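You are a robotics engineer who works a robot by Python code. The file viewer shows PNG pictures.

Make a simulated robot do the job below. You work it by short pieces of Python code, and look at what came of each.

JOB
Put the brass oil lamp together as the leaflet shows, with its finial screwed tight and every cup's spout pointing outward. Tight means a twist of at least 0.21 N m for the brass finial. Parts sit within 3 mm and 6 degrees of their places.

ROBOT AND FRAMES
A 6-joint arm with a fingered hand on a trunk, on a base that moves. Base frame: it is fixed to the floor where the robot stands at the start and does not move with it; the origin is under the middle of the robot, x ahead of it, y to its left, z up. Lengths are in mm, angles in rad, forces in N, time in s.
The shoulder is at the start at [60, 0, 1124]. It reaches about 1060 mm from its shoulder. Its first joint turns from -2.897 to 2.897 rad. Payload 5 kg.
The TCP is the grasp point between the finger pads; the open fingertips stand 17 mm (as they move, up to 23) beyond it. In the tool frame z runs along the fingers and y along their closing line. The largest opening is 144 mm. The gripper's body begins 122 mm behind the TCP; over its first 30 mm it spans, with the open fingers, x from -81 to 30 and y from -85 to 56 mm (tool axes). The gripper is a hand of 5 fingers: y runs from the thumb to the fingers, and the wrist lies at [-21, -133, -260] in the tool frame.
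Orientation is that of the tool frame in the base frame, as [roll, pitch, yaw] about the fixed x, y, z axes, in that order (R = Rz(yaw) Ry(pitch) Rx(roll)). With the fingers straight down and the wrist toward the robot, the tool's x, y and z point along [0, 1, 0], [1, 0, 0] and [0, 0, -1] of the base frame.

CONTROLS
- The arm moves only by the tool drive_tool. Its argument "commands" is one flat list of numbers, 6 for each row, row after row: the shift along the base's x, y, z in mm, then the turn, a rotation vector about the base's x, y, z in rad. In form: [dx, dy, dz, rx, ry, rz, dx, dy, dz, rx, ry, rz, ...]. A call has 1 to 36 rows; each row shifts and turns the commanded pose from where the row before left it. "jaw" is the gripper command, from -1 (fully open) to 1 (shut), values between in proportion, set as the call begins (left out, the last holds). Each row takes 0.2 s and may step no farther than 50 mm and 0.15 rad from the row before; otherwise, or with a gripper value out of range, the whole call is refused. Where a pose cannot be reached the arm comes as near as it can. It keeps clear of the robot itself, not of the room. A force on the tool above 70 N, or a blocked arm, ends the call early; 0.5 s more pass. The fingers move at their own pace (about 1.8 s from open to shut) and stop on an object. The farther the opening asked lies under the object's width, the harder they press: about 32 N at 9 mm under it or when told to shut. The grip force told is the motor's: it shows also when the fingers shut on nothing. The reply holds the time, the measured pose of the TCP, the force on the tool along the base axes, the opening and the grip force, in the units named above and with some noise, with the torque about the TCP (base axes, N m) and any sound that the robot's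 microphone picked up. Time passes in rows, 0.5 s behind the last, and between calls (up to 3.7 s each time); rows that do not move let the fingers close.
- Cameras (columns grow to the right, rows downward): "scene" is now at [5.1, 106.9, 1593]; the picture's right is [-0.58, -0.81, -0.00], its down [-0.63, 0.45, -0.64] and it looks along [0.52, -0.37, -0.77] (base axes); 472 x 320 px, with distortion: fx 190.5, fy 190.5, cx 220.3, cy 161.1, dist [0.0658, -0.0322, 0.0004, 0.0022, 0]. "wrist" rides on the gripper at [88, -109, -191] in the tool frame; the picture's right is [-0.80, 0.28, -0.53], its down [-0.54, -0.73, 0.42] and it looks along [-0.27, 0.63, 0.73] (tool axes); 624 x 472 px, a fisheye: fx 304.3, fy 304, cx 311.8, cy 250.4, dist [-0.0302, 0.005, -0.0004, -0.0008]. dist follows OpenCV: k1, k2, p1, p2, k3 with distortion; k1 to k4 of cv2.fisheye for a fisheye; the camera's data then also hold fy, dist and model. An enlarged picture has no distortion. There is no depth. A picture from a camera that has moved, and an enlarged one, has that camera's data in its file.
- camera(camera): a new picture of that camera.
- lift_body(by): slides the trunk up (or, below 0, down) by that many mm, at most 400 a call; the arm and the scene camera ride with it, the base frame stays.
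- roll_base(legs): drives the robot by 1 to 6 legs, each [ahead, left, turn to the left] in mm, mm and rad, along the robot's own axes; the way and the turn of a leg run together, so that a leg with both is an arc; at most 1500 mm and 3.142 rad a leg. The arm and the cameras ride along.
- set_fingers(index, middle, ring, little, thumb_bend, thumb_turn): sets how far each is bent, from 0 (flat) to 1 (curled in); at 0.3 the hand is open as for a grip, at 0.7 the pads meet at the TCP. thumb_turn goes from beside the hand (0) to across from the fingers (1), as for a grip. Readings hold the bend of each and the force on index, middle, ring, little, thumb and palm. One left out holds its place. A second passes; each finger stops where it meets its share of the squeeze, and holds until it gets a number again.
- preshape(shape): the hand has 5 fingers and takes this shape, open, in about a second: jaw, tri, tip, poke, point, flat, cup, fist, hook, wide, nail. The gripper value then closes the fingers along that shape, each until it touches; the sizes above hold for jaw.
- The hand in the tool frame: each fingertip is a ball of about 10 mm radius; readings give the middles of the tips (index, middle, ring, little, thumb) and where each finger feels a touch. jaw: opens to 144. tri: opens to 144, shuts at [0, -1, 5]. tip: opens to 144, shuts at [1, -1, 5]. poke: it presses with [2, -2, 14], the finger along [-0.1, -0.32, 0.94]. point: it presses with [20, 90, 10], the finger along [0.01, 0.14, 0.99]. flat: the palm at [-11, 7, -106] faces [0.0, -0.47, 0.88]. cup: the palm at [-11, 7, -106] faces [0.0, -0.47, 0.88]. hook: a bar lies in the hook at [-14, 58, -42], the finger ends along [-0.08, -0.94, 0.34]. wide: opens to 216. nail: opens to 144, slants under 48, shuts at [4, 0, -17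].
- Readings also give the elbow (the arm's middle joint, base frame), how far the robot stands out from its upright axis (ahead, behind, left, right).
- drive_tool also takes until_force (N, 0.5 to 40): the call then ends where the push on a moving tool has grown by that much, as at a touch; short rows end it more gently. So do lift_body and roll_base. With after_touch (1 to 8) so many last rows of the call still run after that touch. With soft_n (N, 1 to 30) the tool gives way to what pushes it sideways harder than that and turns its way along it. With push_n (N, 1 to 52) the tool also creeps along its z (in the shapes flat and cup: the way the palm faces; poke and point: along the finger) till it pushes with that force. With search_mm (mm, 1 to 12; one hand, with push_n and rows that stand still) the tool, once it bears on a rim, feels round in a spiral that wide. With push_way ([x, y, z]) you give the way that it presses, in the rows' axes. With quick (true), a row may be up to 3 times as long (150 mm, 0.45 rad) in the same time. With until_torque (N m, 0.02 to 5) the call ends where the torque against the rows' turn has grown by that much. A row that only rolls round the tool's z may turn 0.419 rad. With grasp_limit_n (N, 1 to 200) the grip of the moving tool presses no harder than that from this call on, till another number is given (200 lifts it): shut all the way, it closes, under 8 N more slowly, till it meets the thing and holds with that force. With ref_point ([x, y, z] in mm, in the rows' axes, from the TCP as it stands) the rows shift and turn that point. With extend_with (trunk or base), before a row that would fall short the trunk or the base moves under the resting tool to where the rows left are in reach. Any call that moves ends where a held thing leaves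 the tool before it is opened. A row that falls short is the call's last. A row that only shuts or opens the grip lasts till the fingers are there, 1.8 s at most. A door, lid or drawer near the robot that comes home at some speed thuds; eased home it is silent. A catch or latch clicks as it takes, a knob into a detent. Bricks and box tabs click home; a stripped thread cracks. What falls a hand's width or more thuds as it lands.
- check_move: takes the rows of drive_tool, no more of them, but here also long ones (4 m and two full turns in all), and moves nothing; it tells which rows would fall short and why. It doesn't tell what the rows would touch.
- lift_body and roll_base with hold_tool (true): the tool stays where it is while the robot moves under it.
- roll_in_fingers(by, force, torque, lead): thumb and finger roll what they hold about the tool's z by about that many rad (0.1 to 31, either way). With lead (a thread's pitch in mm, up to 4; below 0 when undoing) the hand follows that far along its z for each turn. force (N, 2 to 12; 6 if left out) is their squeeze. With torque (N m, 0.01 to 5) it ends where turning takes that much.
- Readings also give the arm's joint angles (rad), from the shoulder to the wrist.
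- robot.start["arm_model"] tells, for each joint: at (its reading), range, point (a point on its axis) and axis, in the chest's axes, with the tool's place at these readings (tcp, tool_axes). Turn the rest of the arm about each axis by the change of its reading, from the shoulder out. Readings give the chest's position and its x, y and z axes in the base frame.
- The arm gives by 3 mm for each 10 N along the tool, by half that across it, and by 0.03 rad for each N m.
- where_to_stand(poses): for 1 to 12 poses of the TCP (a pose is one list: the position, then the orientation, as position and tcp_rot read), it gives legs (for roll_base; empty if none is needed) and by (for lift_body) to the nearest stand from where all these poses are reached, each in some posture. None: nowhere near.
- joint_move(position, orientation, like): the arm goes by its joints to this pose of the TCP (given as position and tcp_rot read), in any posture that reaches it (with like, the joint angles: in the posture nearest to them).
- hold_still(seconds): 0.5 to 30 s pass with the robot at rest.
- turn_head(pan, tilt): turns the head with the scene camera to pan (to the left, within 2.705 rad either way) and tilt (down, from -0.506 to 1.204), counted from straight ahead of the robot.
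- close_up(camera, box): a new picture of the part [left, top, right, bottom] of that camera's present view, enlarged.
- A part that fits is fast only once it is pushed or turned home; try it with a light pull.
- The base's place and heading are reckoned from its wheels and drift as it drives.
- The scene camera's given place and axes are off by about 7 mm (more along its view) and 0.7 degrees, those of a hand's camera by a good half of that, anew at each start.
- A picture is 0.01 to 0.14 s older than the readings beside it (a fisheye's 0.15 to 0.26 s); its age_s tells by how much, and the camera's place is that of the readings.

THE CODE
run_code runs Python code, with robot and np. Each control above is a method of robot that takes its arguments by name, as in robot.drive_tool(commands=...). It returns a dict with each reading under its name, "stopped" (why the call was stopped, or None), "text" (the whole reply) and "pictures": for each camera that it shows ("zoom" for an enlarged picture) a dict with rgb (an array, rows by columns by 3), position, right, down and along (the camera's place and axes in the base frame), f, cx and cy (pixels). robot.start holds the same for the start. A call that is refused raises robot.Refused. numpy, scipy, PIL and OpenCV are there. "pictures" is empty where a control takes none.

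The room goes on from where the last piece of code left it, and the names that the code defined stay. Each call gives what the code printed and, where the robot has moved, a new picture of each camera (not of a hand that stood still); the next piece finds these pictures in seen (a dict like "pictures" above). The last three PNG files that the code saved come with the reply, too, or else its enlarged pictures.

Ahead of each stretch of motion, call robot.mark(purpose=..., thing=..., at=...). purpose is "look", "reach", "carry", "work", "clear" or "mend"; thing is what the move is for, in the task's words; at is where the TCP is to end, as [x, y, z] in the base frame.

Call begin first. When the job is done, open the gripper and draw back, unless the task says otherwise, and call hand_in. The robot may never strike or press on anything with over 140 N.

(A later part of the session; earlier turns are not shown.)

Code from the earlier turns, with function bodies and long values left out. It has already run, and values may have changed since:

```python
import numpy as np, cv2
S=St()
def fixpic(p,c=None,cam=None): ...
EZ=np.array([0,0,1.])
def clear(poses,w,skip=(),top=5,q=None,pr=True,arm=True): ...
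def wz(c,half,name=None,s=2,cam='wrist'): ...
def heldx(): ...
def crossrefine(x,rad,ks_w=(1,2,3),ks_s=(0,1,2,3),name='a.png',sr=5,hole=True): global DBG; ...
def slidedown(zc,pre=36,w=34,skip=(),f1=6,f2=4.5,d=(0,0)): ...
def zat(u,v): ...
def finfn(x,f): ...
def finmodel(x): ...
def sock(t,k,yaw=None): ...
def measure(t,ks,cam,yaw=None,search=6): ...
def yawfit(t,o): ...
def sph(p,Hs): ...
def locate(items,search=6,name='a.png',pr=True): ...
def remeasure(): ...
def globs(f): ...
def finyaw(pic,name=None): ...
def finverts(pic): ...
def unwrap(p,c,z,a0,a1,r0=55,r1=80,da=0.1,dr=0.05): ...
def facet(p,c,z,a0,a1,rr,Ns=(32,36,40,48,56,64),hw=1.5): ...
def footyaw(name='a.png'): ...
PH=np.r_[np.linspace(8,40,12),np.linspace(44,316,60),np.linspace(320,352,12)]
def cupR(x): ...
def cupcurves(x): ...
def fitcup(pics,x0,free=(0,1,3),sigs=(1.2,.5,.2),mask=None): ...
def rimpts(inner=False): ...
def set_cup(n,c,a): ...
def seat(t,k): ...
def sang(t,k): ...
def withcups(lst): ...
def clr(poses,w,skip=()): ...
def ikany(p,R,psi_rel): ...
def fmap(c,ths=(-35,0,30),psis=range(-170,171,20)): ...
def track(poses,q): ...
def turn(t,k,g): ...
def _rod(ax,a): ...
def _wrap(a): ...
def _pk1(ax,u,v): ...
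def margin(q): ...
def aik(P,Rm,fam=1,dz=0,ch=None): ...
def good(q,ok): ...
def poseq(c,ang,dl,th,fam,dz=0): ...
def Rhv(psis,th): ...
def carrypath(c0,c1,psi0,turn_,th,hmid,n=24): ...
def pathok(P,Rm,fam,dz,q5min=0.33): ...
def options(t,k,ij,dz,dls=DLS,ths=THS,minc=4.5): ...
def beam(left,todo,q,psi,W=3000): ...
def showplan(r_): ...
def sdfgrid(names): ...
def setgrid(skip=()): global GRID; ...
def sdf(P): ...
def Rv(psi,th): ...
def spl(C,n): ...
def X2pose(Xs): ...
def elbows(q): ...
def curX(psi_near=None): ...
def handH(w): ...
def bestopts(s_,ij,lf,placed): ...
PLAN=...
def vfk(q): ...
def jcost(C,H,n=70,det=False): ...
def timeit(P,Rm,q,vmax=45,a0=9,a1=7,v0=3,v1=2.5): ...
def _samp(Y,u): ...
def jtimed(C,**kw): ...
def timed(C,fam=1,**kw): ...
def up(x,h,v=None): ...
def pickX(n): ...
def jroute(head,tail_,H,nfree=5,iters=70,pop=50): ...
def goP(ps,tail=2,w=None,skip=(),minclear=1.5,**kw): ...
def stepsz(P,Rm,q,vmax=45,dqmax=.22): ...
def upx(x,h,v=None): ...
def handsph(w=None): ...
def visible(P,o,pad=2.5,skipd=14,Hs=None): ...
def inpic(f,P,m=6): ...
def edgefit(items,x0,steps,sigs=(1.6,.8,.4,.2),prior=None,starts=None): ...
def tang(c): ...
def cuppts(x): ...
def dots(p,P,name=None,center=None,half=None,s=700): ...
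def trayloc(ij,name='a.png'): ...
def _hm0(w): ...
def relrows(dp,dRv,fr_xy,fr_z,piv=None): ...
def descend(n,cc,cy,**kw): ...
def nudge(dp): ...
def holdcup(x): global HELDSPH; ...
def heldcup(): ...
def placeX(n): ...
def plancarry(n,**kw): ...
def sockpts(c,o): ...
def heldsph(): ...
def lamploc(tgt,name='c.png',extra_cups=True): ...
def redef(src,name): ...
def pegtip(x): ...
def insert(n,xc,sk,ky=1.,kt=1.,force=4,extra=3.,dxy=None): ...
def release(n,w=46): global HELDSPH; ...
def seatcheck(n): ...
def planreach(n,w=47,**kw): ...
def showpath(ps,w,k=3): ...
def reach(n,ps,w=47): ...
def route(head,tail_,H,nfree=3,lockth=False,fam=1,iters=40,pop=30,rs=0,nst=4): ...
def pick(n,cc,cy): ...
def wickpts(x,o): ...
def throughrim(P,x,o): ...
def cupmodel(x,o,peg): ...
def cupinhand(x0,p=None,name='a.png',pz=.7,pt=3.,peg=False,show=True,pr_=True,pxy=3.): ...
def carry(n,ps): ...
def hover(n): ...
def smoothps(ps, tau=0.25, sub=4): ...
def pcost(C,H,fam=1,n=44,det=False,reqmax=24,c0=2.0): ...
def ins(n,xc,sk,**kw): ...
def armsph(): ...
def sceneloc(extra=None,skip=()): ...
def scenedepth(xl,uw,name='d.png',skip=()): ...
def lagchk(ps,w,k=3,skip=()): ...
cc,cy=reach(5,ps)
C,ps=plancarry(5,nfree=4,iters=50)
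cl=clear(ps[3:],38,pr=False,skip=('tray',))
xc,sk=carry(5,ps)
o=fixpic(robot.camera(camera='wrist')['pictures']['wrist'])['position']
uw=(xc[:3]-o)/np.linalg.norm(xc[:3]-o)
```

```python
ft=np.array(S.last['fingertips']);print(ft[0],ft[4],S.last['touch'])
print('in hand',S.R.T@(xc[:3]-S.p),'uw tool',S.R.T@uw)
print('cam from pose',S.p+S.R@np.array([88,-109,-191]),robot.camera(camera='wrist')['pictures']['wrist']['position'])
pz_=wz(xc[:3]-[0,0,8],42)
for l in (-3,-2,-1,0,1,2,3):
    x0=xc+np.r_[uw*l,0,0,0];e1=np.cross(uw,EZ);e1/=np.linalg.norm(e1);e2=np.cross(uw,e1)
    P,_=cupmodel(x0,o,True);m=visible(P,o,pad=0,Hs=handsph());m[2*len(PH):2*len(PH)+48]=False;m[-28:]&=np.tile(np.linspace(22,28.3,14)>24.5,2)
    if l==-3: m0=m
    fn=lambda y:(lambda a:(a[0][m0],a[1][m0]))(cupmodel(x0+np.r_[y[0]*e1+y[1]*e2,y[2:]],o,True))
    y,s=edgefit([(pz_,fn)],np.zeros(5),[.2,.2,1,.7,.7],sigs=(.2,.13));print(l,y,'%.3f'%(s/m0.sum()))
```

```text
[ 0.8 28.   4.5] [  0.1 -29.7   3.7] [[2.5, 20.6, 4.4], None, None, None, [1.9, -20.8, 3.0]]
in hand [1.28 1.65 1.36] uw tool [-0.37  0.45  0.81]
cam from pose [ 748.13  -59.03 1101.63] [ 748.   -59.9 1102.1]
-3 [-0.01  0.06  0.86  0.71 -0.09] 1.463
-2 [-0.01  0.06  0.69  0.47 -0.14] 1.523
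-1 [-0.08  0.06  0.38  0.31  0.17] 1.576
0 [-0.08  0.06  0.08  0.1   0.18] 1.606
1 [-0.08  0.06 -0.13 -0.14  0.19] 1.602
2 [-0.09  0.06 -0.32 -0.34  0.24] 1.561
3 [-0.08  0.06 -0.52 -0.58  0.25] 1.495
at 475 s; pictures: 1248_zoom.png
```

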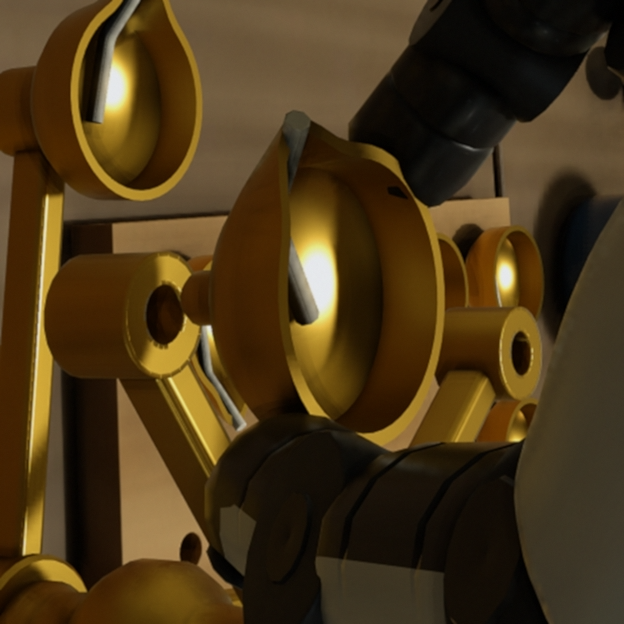

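```python
r=ins(5,xc,sk,force=3)
```

```text
dp [-3.98 -4.31 -8.74] dR [ 0.46 -0.14 -0.33]
t 477.7 rows 11 smin 0.38 err [ 0.09  0.07 -1.68] [-0.04  0.16  0.24] F [-0.4, -0.3, 1.7] w 36.5 ff 4.8 5.3 q [-0.43  0.47  0.    1.78 -1.27  1.33  1.05] stop: None []
tip went [ -4.47  -6.12 -26.22] to seat -22.73543100208792 F [-0.4, -0.3, 1.7] [0.0, -0.03, -0.01]
cup [ 686.08 -257.84  945.89   21.48    1.12    2.93] score 1.51 n 161
off seat [ 1.47 -3.07 -3.57] yaw err 0.3
at 478 s; pictures: scene, wrist, a.png
```

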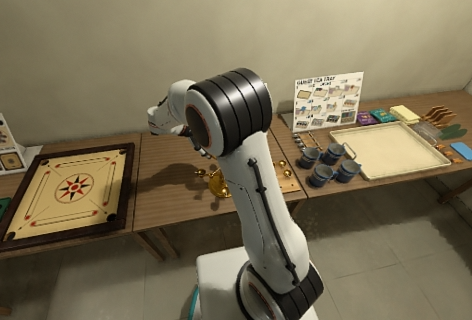

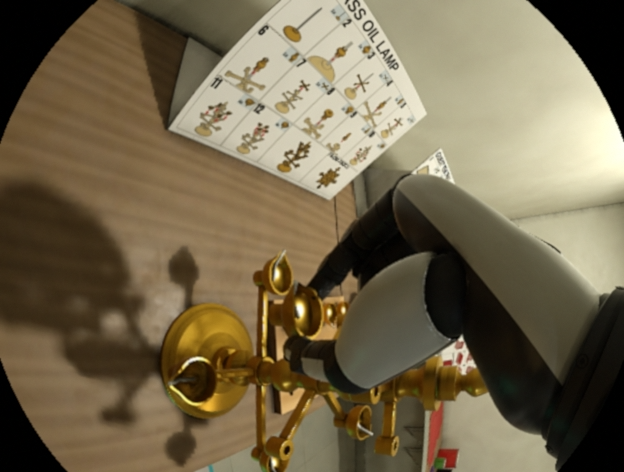

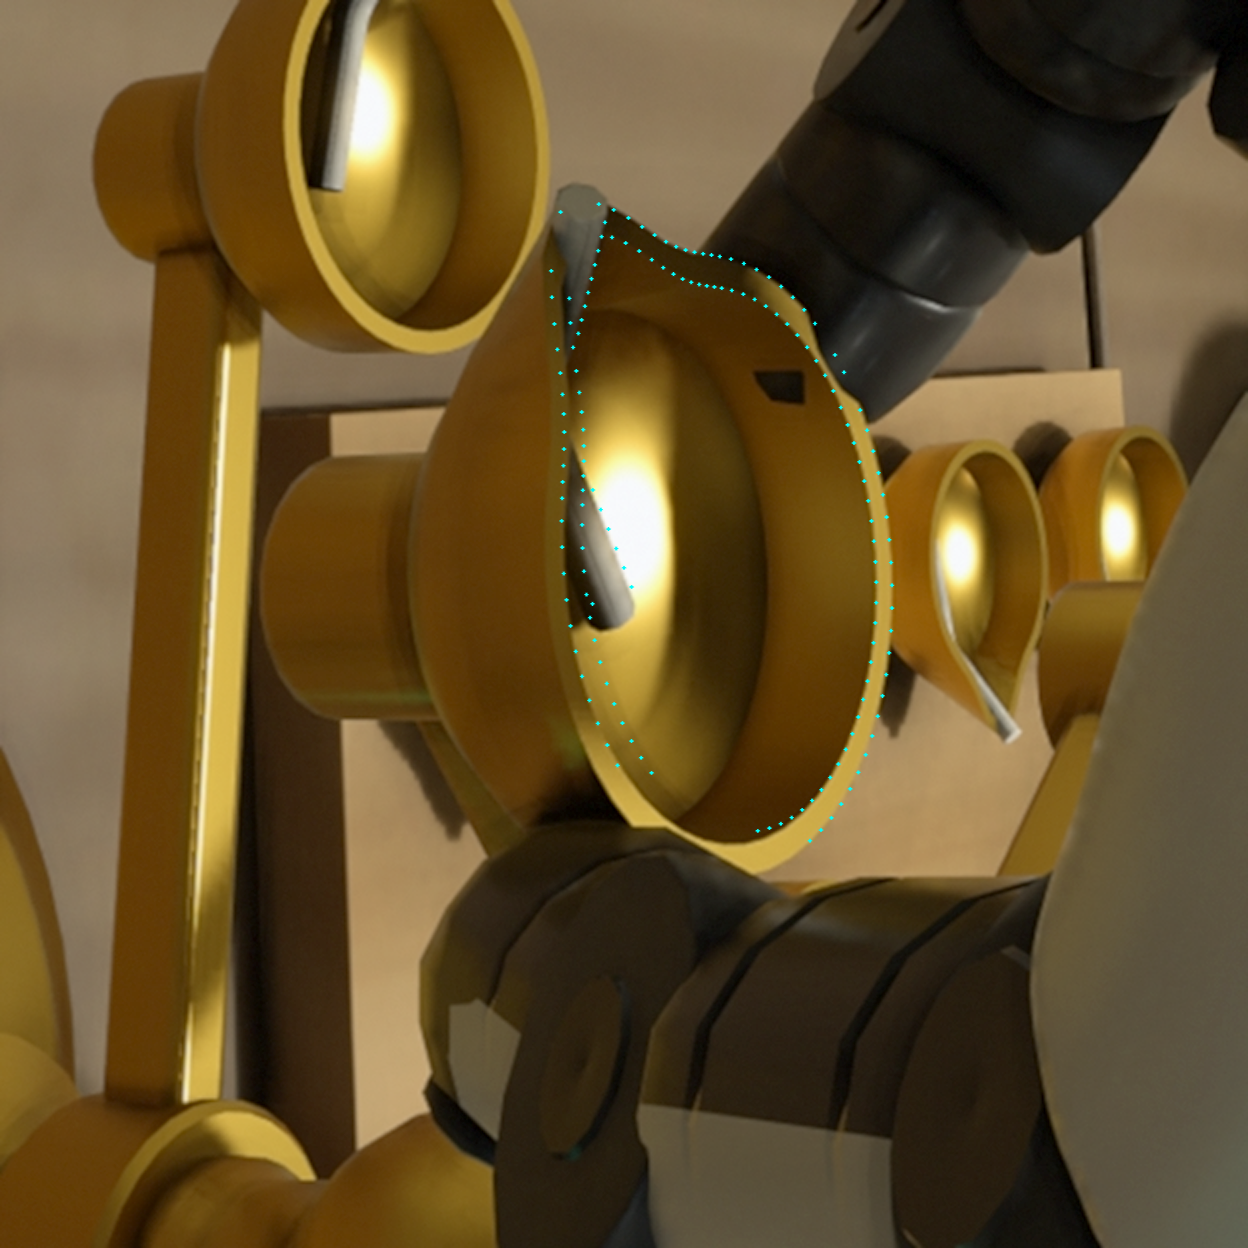

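```python
release(5); x=seatcheck(5)
C,ps=planreach(6,nfree=4,iters=50); showpath(ps,45,1);lagchk(ps,45)
```

```text
w 47.3 [0.0, 0.0, 0.0, 0.0, 0.0, 0.0] [0.5, 0.2, 0.3] []
lamp offset [-0.07 -1.5  -1.02] M1(0.0,-0.0|1.56) S2(-0.0,-0.0|1.37)
cup [ 685.96 -254.58  947.79   20.12   -0.06   -0.35] score 1.79 n 184
off seat [ 0.35 -0.07 -0.19] yaw err -1.0
[np.float64(19.0), np.float64(19.2), np.float64(19.3), np.float64(19.3)] 18.1 {'L': 16.5, 'pen': 0.0, 'sm': 1.7, 'viol': 0.4, 'marg': 0.5, 'q5': (0.74, 1.45), 'zmax': 985, 'arm': 23}
18
clear [(7.9, 'p_M0', 'ttip', 0), (11.3, 's_S', 'thumb', 0), (14.8, 'cup13', 'ttip', 15), (24.1, 's_cap', 'curled', 0)]
[ 682. -257.  944.] -52 (1.6, 'p_M0', 'ttip', 0)
[ 682. -257.  951.] -52 (1.7, 'p_M0', 'ttip', 0)
[ 684. -261.  965.] -53 (7.5, 'p_M0', 'ttip', 0)
[ 693. -277.  979.] -57 (17.7, 'p_M0', 'ttip', 0)
[ 706. -301.  985.] -62 (23.8, 'p_M0', 'ttip', 0)
[ 716. -330.  982.] -67 (24.2, 's_S', 'ttip', 0)
[ 715. -359.  973.] -72 (25.6, 's_S', 'thumb', 0)
[ 701. -389.  959.] -77 (27.1, 's_S', 'thumb', 0)
[ 678. -421.  943.] -82 (26.8, 's_M', 'ttip', 0)
[ 652. -451.  927.] -86 (30.8, 's_M', 'thumb', 0)
[ 626. -479.  910.] -90 (49.6, 's_fin', 'wrist', 0)
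[ 599. -508.  893.] -94 (53.4, 's_fin', 'arm', 0)
[ 572. -535.  876.] -97 (65.3, 'cup21', 'ttip', 0)
[ 548. -560.  861.] -100 (52.8, 'cup23', 'itip', 0)
[ 529. -579.  847.] -103 (41.9, 'cup22', 'ttip', 0)
[ 516. -592.  834.] -104 (31.2, 'cup13', 'itip', 0)
[ 511. -597.  822.] -105 (20.1, 'cup13', 'ttip', 0)
[ 511. -597.  815.] -105 (14.3, 'cup13', 'ttip', 0)
lag [(14.0, 'p_M0', 'ttip', 0), (15.5, 'cup13', 'ttip', 16), (18.0, 's_S', 'thumb', 3), (22.4, 's_M', 'ttip', 5)]
at 479 s; pictures: scene, wrist, c.png, a.png
```

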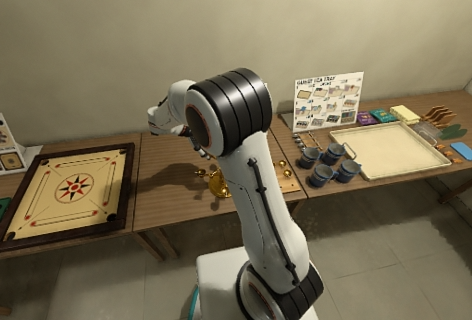

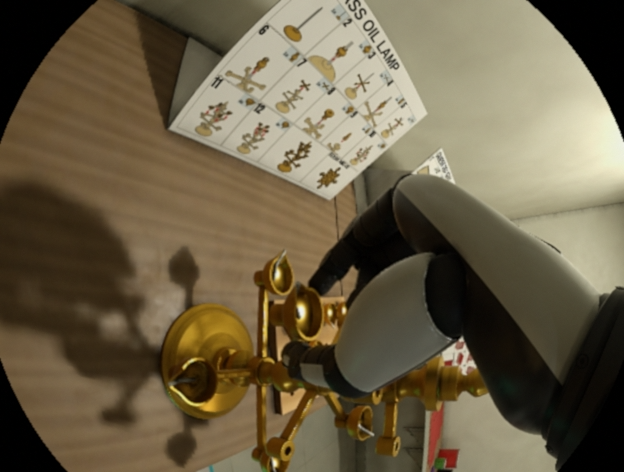

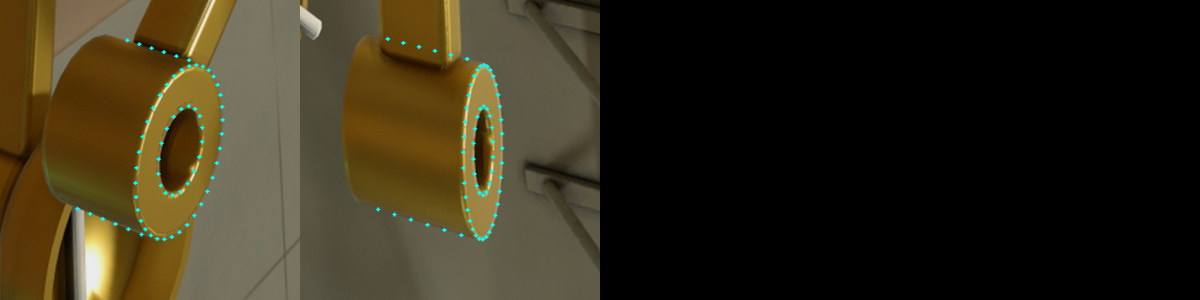

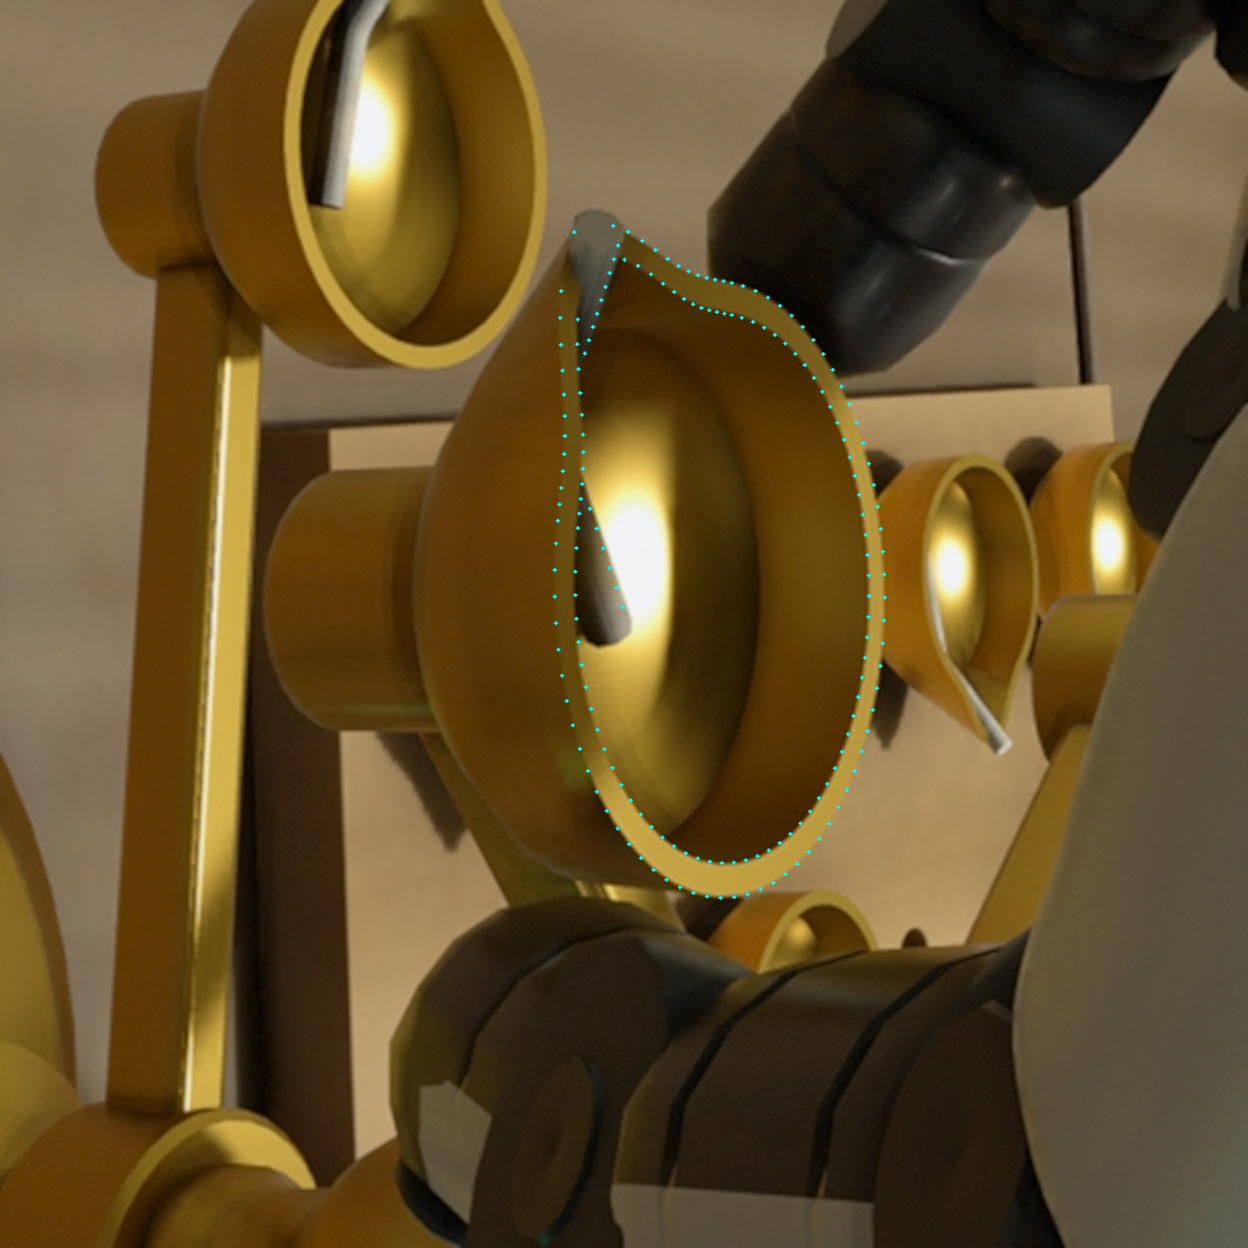

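```python
P,Rm=X2pose(pickX(6)[None]);print(clear([(P[0],Rm[0])],47,pr=False)[:8])
cc,cy=reach(6,ps);print(cc,cy)
```

```text
[(1.3, 'tray', 'ttip', 0), (2.8, 'cup13', 'ttip', 0), (17.4, 'table', 'ttip', 0), (28.7, 'cup22', 'thumb', 0), (31.1, 'mugs', 'index', 0), (36.7, 'cup23', 'ttip', 0), (44.3, 'cup11', 'thumb', 0), (67.0, 'cup21', 'thumb', 0)]
t 484.4 rows 20 smin 0.25 err [ 0.64  0.66 -0.24] [-0.07 -0.04  0.11] F [0.01, -0.11, -0.04] w 47.7 ff 0.0 0.1 q [ 0.37  0.53  0.    2.07 -1.44  0.74  2.09] stop: None []
offset [-1.32 -1.71 -0.39] n 323 score 1.76 own [  0.02  -0.06 165.34]
[ 509.55 -598.64  793.61] 165.33593926236517
at 484 s; pictures: scene, wrist, a.png
```

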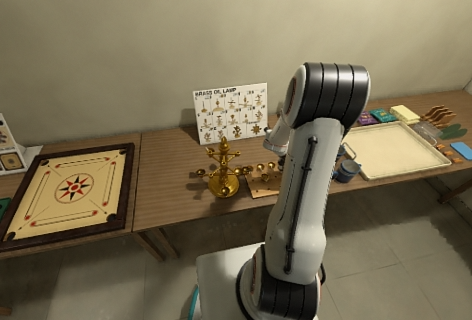

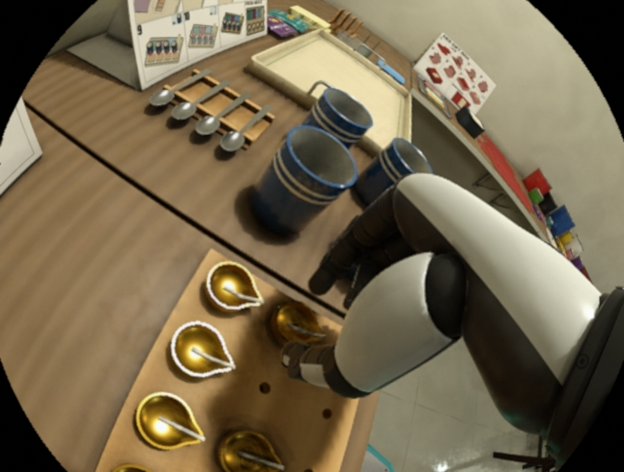

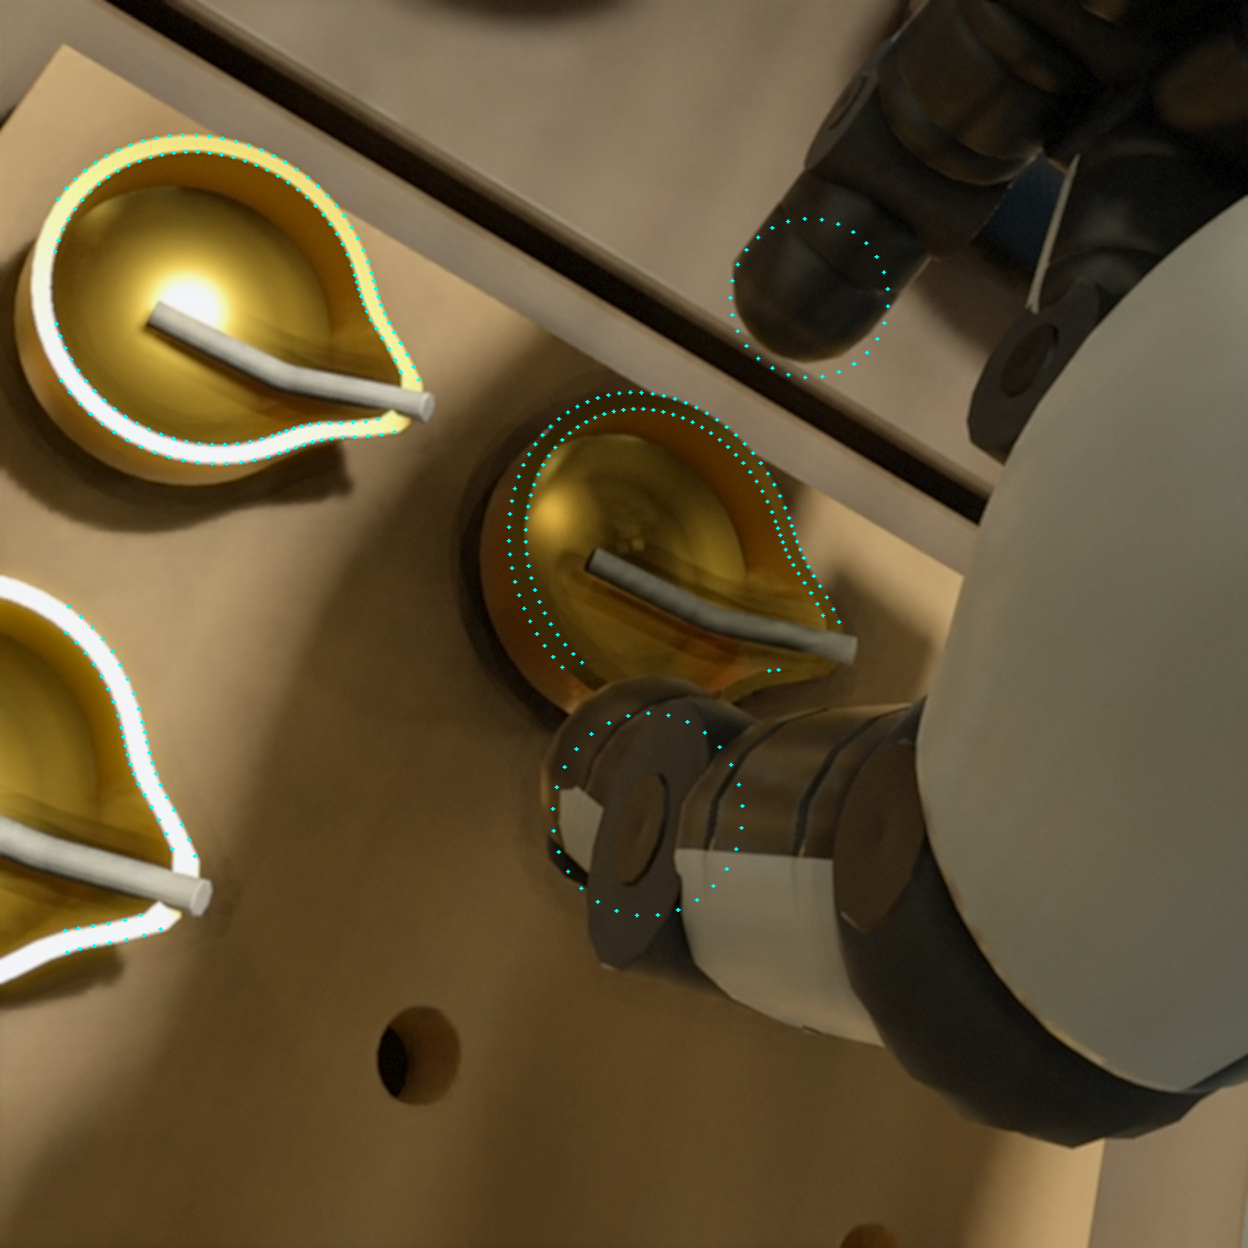

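```python
xc=pick(6,cc+[0,0,.5],cy)
C,ps=plancarry(6,nfree=4,iters=50); showpath(ps,38,1);lagchk(ps,38,skip=('tray',))
```

```text
dp [ -1.94  -2.41 -23.65] dR [ 0.07  0.04 -0.07]
t 486.1 rows 8 smin 0.24 err [-0.17 -0.03 -0.38] [-0.17  0.02  0.07] F [0.06, -0.41, -0.15] w 47.7 ff 0.0 0.0 q [ 0.38  0.59  0.    2.06 -1.5   0.72  2.17] stop: None []
offset [-2.58 -2.2   0.19] n 322 score 1.72 own [  0.04  -0.35 164.5 ]
left over [-0.52 -0.38  0.51] [0.0, 0.0, 0.0, 0.0, 0.0, 0.0]
{'position': [508.0, -598.2, 795.9], 'tcp_rot': [3.124, -0.034, -0.255], 'wrist_force': [1.1, -0.1, -0.2], 'ft_torque': [0.01, 0.0, -0.01], 'width': 38.1, 'grip_force': 7.5, 'stopped': None}
  tips [-0.7, 27.4, 5.3] [0.0, -27.8, 4.1] ff [6.6, 0.1, 0.1, 0.1, 6.7, 0.0]
[[0.6, 19.8, 4.9], None, None, None, [-0.1, -18.8, 3.8]] [0.05, 0.22, 0.2]
offset [-2.54 -2.21 -0.24] n 307 score 1.59 own [ -1.6    0.59 165.27]
cup [ 508.05 -600.15  793.91  165.9    -0.78   -0.73] score 1.17 n 151
in hand [0.08 2.12 1.8 ] cup-pinch [-0.86 -1.19  0.31]
[np.float64(20.2), np.float64(20.3), np.float64(20.4), np.float64(20.5)] 19.7 {'L': 18.0, 'pen': 0.1, 'sm': 1.8, 'viol': 0.4, 'marg': 0.35, 'q5': (0.72, 2.03), 'zmax': 1008, 'arm': 23}
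20
clear [(10.0, 's_M', 'held', 16), (16.1, 's_S', 'index', 16), (24.6, 'p_M2', 'ttip', 7), (31.0, 'cup23', 'held', 0)]
[ 509. -599.  791.] -105 (-10.2, 'tray', 'held', 0)
[ 509. -599.  796.] -105 (-8.7, 'tray', 'held', 0)
[ 509. -597.  809.] -105 (4.1, 'tray', 'held', 0)
[ 508. -589.  827.] -106 (22.1, 'tray', 'held', 0)
[ 505. -570.  847.] -107 (42.0, 'tray', 'held', 0)
[ 502. -543.  869.] -110 (63.7, 'tray', 'held', 0)
[ 498. -509.  893.] -113 (71.9, 'p_L3', 'thumb', 0)
[ 494. -474.  917.] -117 (62.6, 'p_L3', 'ttip', 0)
[ 491. -439.  942.] -120 (58.0, 's_S', 'thumb', 0)
[ 489. -403.  965.] -124 (42.7, 'p_M2', 'ttip', 0)
[ 487. -366.  987.] -127 (24.6, 'p_M2', 'ttip', 0)
[ 486. -325. 1001.] -131 (27.0, 'p_M2', 'held', 0)
[ 489. -283. 1007.] -136 (25.5, 's_S', 'ttip', 0)
[ 500. -245. 1008.] -142 (26.6, 's_S', 'ttip', 0)
[ 515. -220. 1007.] -147 (26.7, 's_S', 'held', 0)
[ 536. -208. 1002.] -152 (23.1, 's_S', 'held', 0)
[ 559. -205.  995.] -156 (20.5, 's_S', 'held', 0)
[ 575. -206.  987.] -158 (18.8, 's_S', 'index', 0)
[ 579. -206.  976.] -159 (15.6, 's_M', 'held', 0)
[ 580. -206.  970.] -159 (10.0, 's_M', 'held', 0)
lag [(10.7, 's_M', 'held', 18), (14.4, 's_S', 'held', 12), (21.3, 'p_M2', 'held', 8), (33.4, 'cup23', 'held', 0)]
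at 488 s; pictures: scene, wrist, a.png
```

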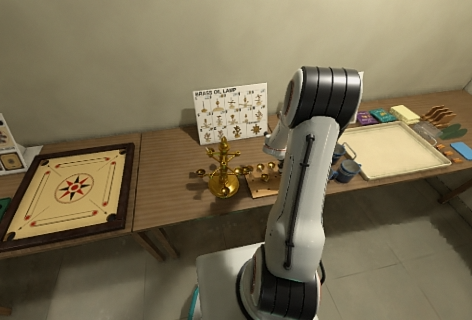

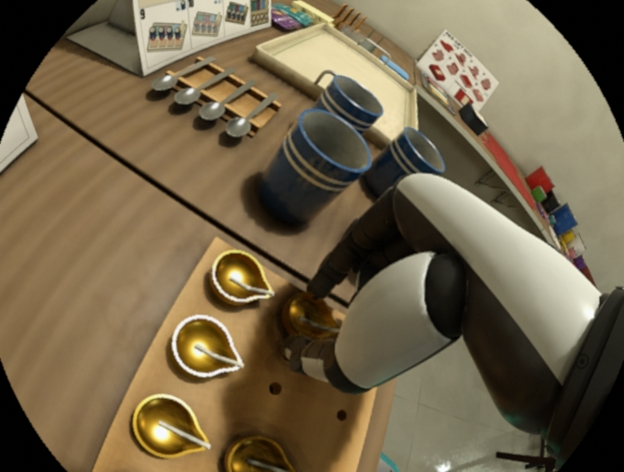

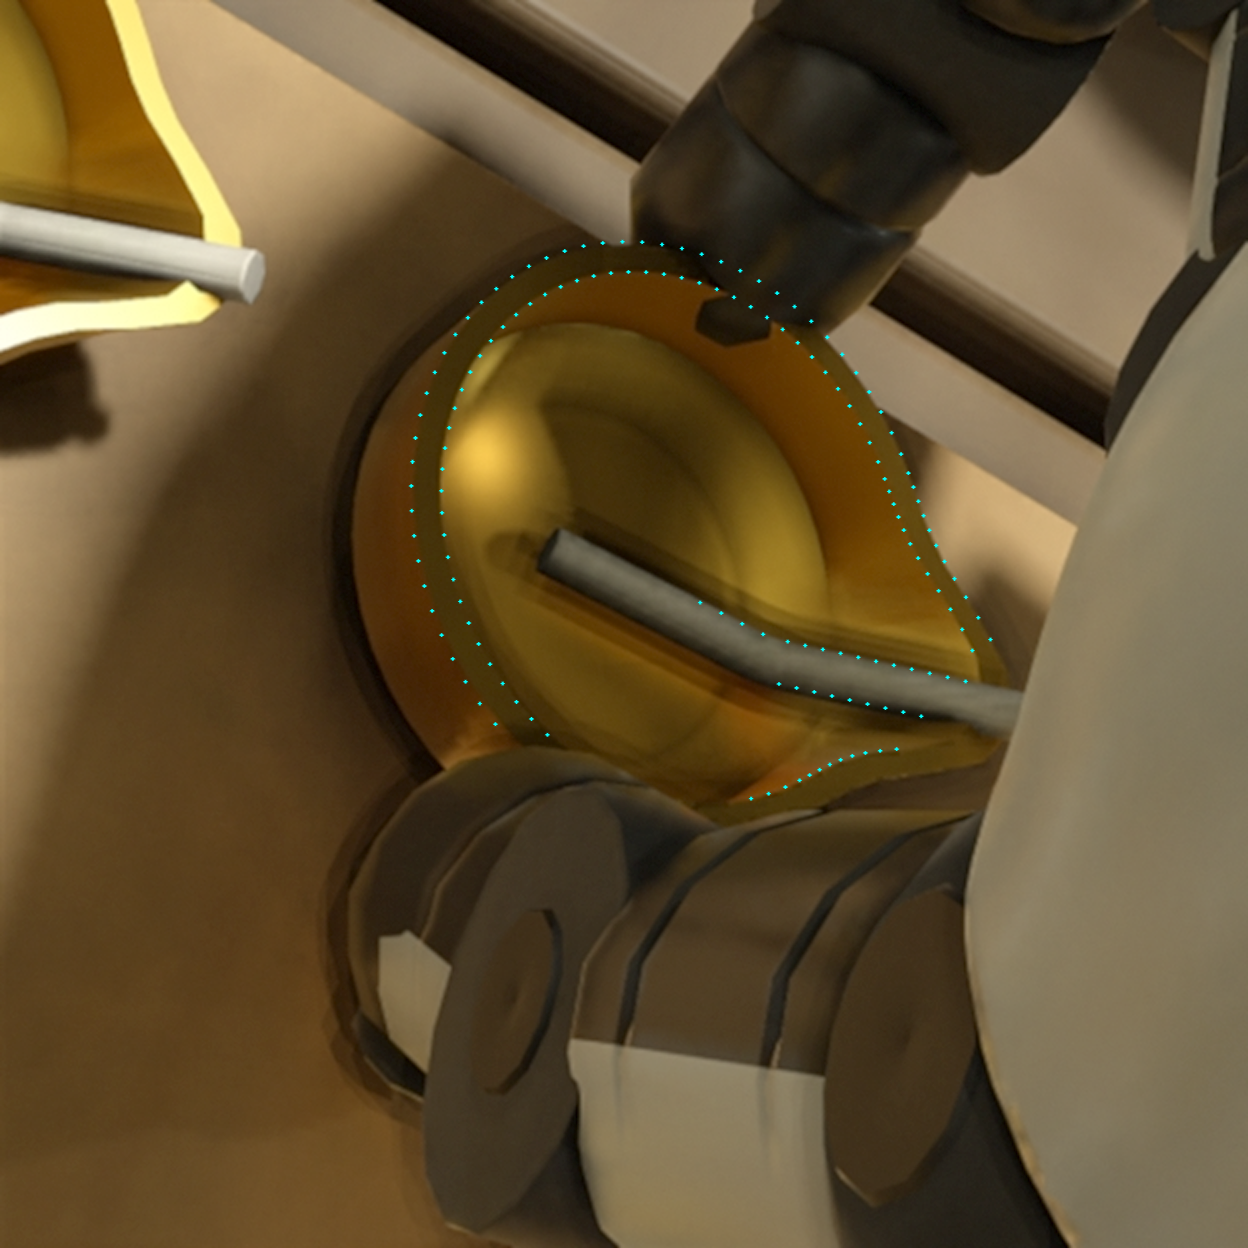

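```python
def xcheck(n,xc,sk):
    (t,k)=PLAN[n][0];o=fixpic(robot.camera(camera='wrist')['pictures']['wrist'])['position'];uw=(xc[:3]-o)/np.linalg.norm(xc[:3]-o)
    ft=np.array(S.last['fingertips']);yy=(S.R.T@(xc[:3]-S.p))[1];print('uw',uw,'finger lambda %.1f'%(((ft[0,1]+ft[4,1])/2+2.25-yy)/(S.R.T@uw)[1]))
    try: scenedepth(xc-np.r_[sk-sock(t,k),0,0,0],uw)
    except Exception as ex: print('no scene view')
    return uw
xc,sk=carry(6,ps);uw=xcheck(6,xc,sk)
```

```text
t 493.2 rows 22 smin 0.24 err [ 3.08  0.61 -0.65] [ 0.13 -0.23 -0.15] F [0.1, 0.11, -0.45] w 38.5 ff 6.3 6.2 q [-0.35  0.46  0.    1.69 -0.85  2.    2.28] stop: None []
lamp offset [-2.64 -0.95 -0.2 ] M3(-0.2,0.8|1.74) S0(0.0,-0.2|1.80) S1(-0.0,-0.2|1.59) S2(-0.1,-0.1|1.71) S3(0.1,0.1|1.68)
cup [ 581.   -205.72  972.45  112.4    -0.59   -0.07] score 1.42 n 197
moved in hand [-0.24 -0.22 -0.2   0.95  0.35 -0.14] socket - peg [-4.06 -1.02 -9.65]
uw [-0.56  0.16 -0.81] finger lambda -0.9
no scene view
at 493 s; pictures: scene, wrist, c.png, a.png
```

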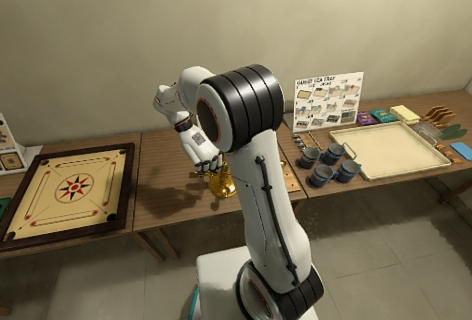

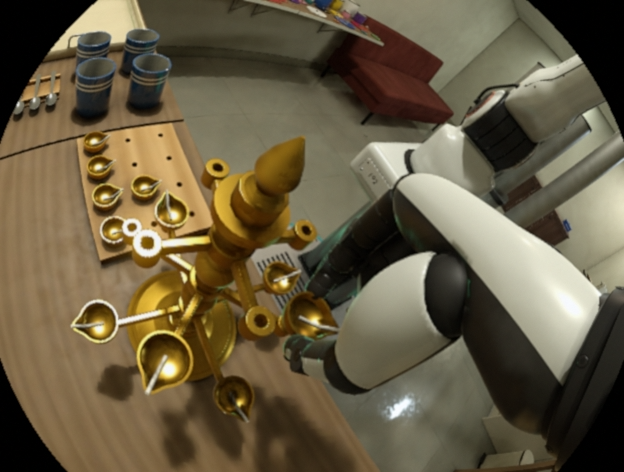

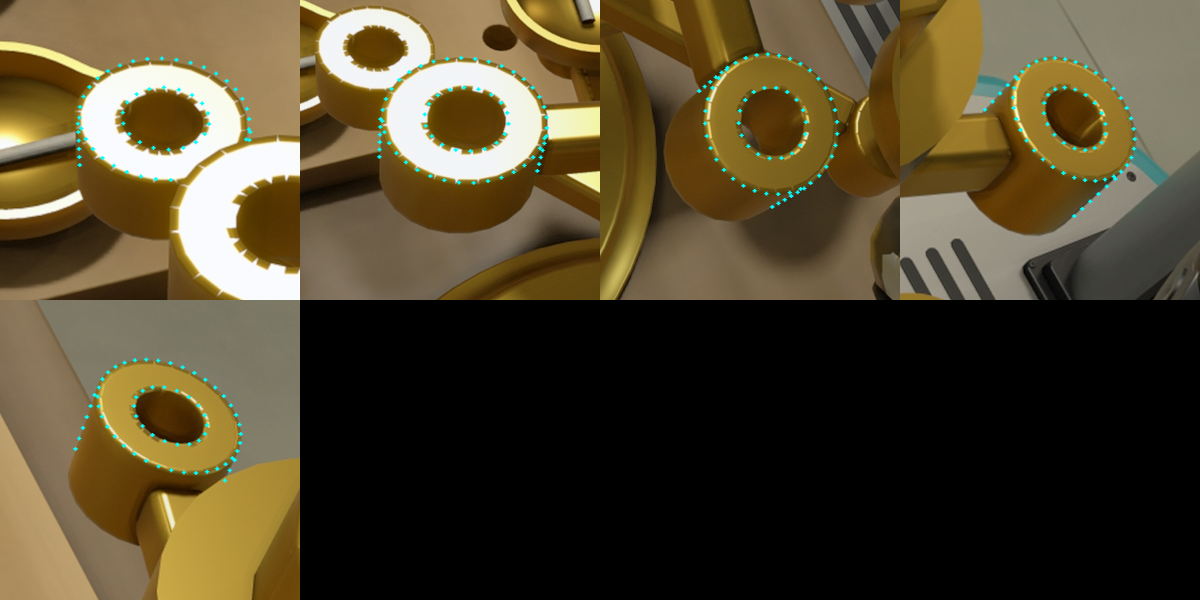

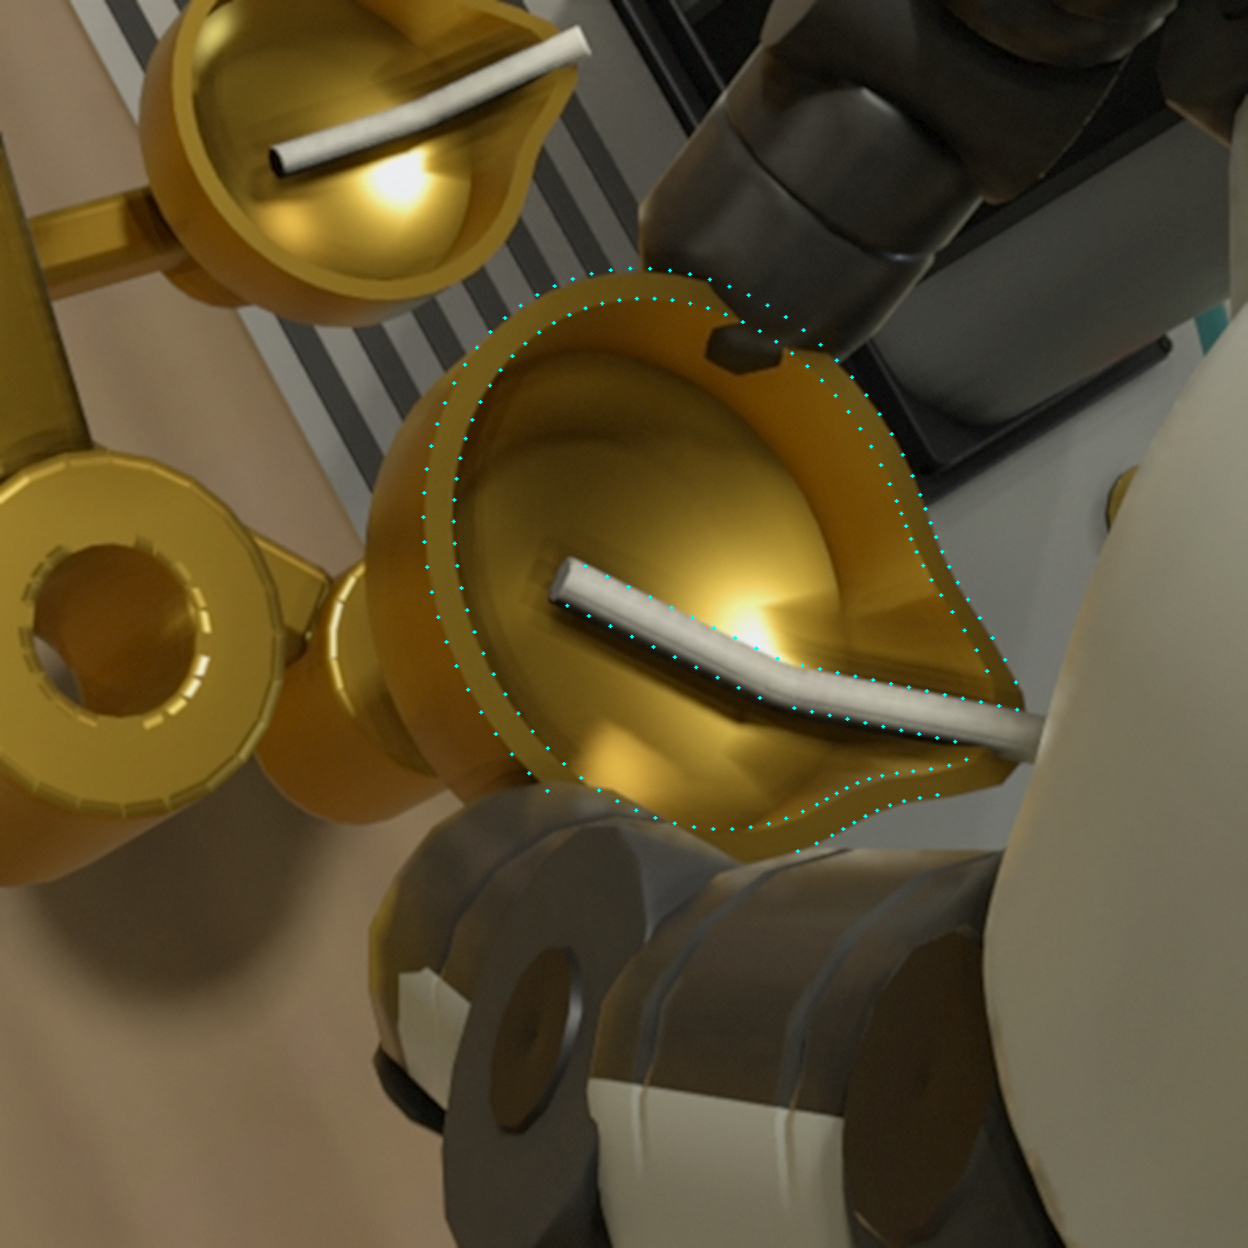

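```python
def ownsock(n,sk,xc,name='b.png'):
    (t,k)=PLAN[n][0];p=wz(sk-[0,0,5],22);o=fixpic(p)['position'];P,T_=sockpts(sk,o)
    tt=np.linspace(0,2*np.pi,36,endpoint=False);cs=np.c_[np.cos(tt),np.sin(tt),0*tt];tg=np.c_[-np.sin(tt),np.cos(tt),0*tt];u=(o-sk)*[1,1,0];u/=np.linalg.norm(u);fr=cs@u>.2
    P=np.vstack([P,sk+9.4*cs[fr]-[0,0,SOCKH]]);T_=np.vstack([T_,tg[fr]])
    m=visible(P,o,pad=.5,Hs=np.vstack([handsph(),heldsph()]),skipd=24);u=(sk-o)/np.linalg.norm(sk-o);e1=np.cross(u,EZ);e1/=np.linalg.norm(e1);e2=np.cross(u,e1)
    if m.sum()<6: dots(p,P,name);print('hidden');return sk
    y,s=edgefit([(p,lambda y:(P[m]+y[0]*e1+y[1]*e2,T_[m]))],[0,0],[.3,.3],sigs=(.35,.18));d=y[0]*e1+y[1]*e2
    dots(p,P[m]+d,name);print('own',d,'n',m.sum(),'score %.2f'%(s/m.sum()));return sk+d
SOCKH=16.
sk2=ownsock(6,sk,xc)
```

```text
own [-0.08 -0.45 -0.02] n 36 score 1.28
at 493 s; pictures: b.png
```

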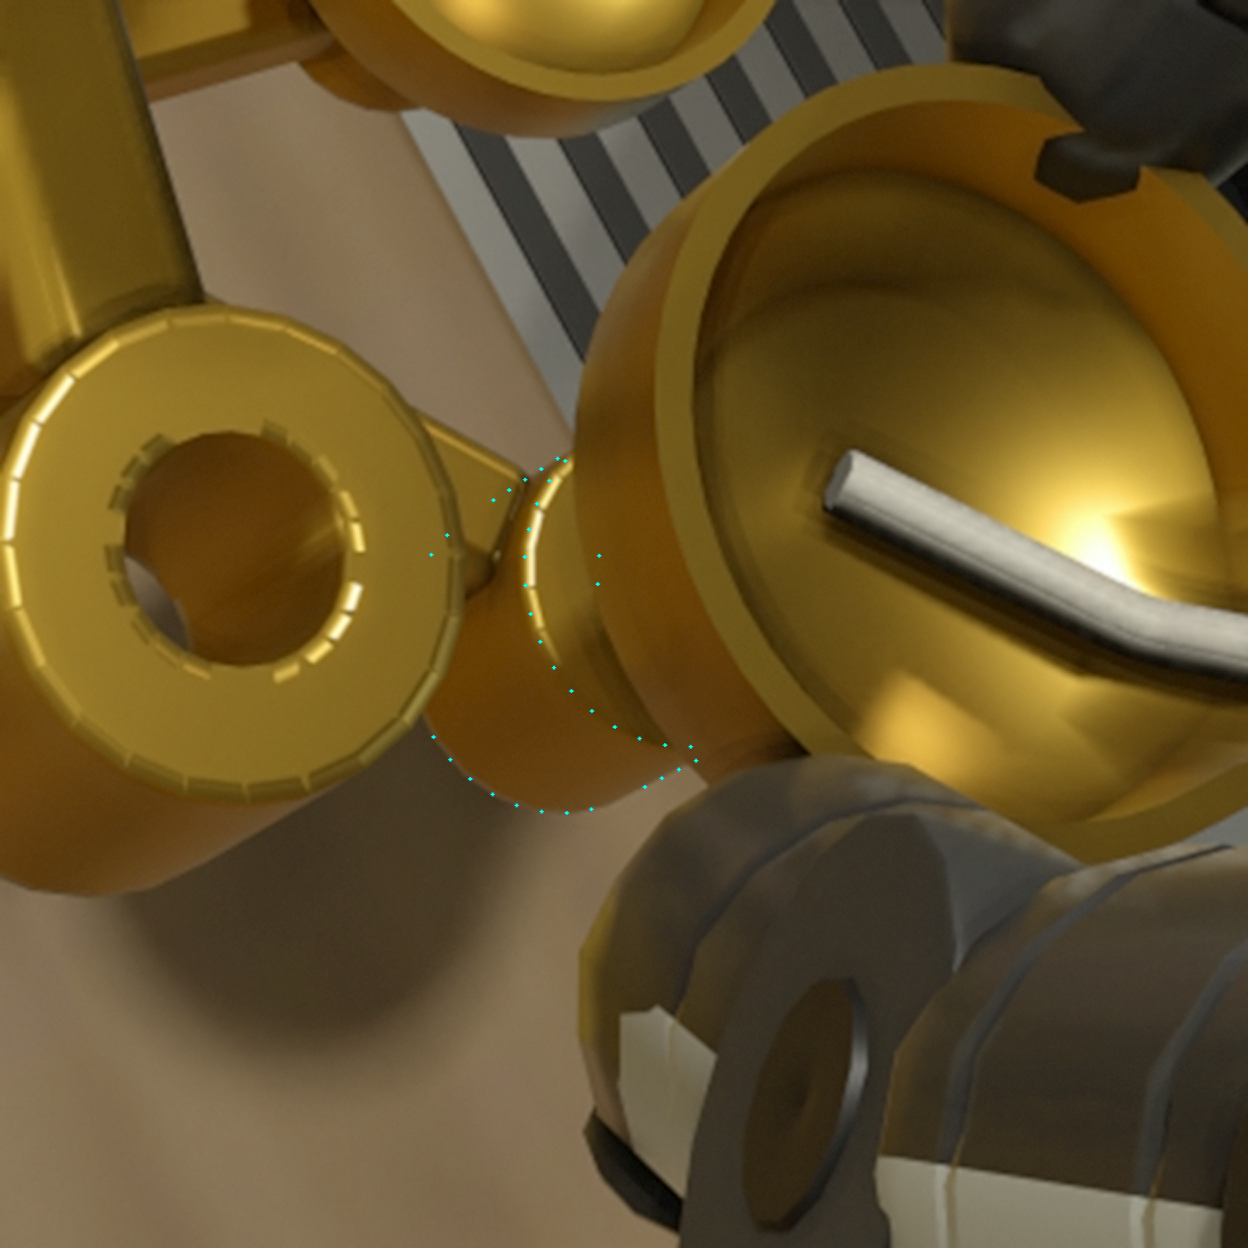

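```python
xc[:3]+=-.45*uw
P,Rm=X2pose(placeX(6)[None]);print(clear([(P[0],Rm[0])],47,pr=False)[:5])
r=ins(6,xc,sk2,force=3,extra=2.)
```

```text
[(-11.0, 's_M', 'held', 0), (15.2, 's_S', 'index', 0), (42.5, 's_v2', 'held', 0), (44.9, 's_cap', 'palm', 0), (45.2, 's_fin', 'palm', 0)]
dp [ -4.39  -1.41 -10.04] dR [ 0.36  0.04 -1.  ]
t 496.2 rows 11 smin 0.35 err [ 1.13 -0.71  2.98] [-0.16 -0.22  0.15] F [0.2, 1.0, 0.2] w 39.0 ff 6.5 7.0 q [-0.35  0.48  0.    1.73 -0.8   1.92  2.33] stop: stopped in row 11: the force on the tool changed by as much as was asked; the commanded pose now lies on the row's line, as far along as the tool got []
tip went [ -5.8   -2.85 -22.51] to seat -24.041465133813176 F [0.2, 1.0, 0.2] [0.01, 0.04, 0.01]
cup [ 575.43 -208.83  950.04  110.79   -0.86    0.34] score 1.34 n 201
off seat [-1.47 -1.3   1.26] yaw err -0.4
at 496 s; pictures: scene, wrist, a.png
```

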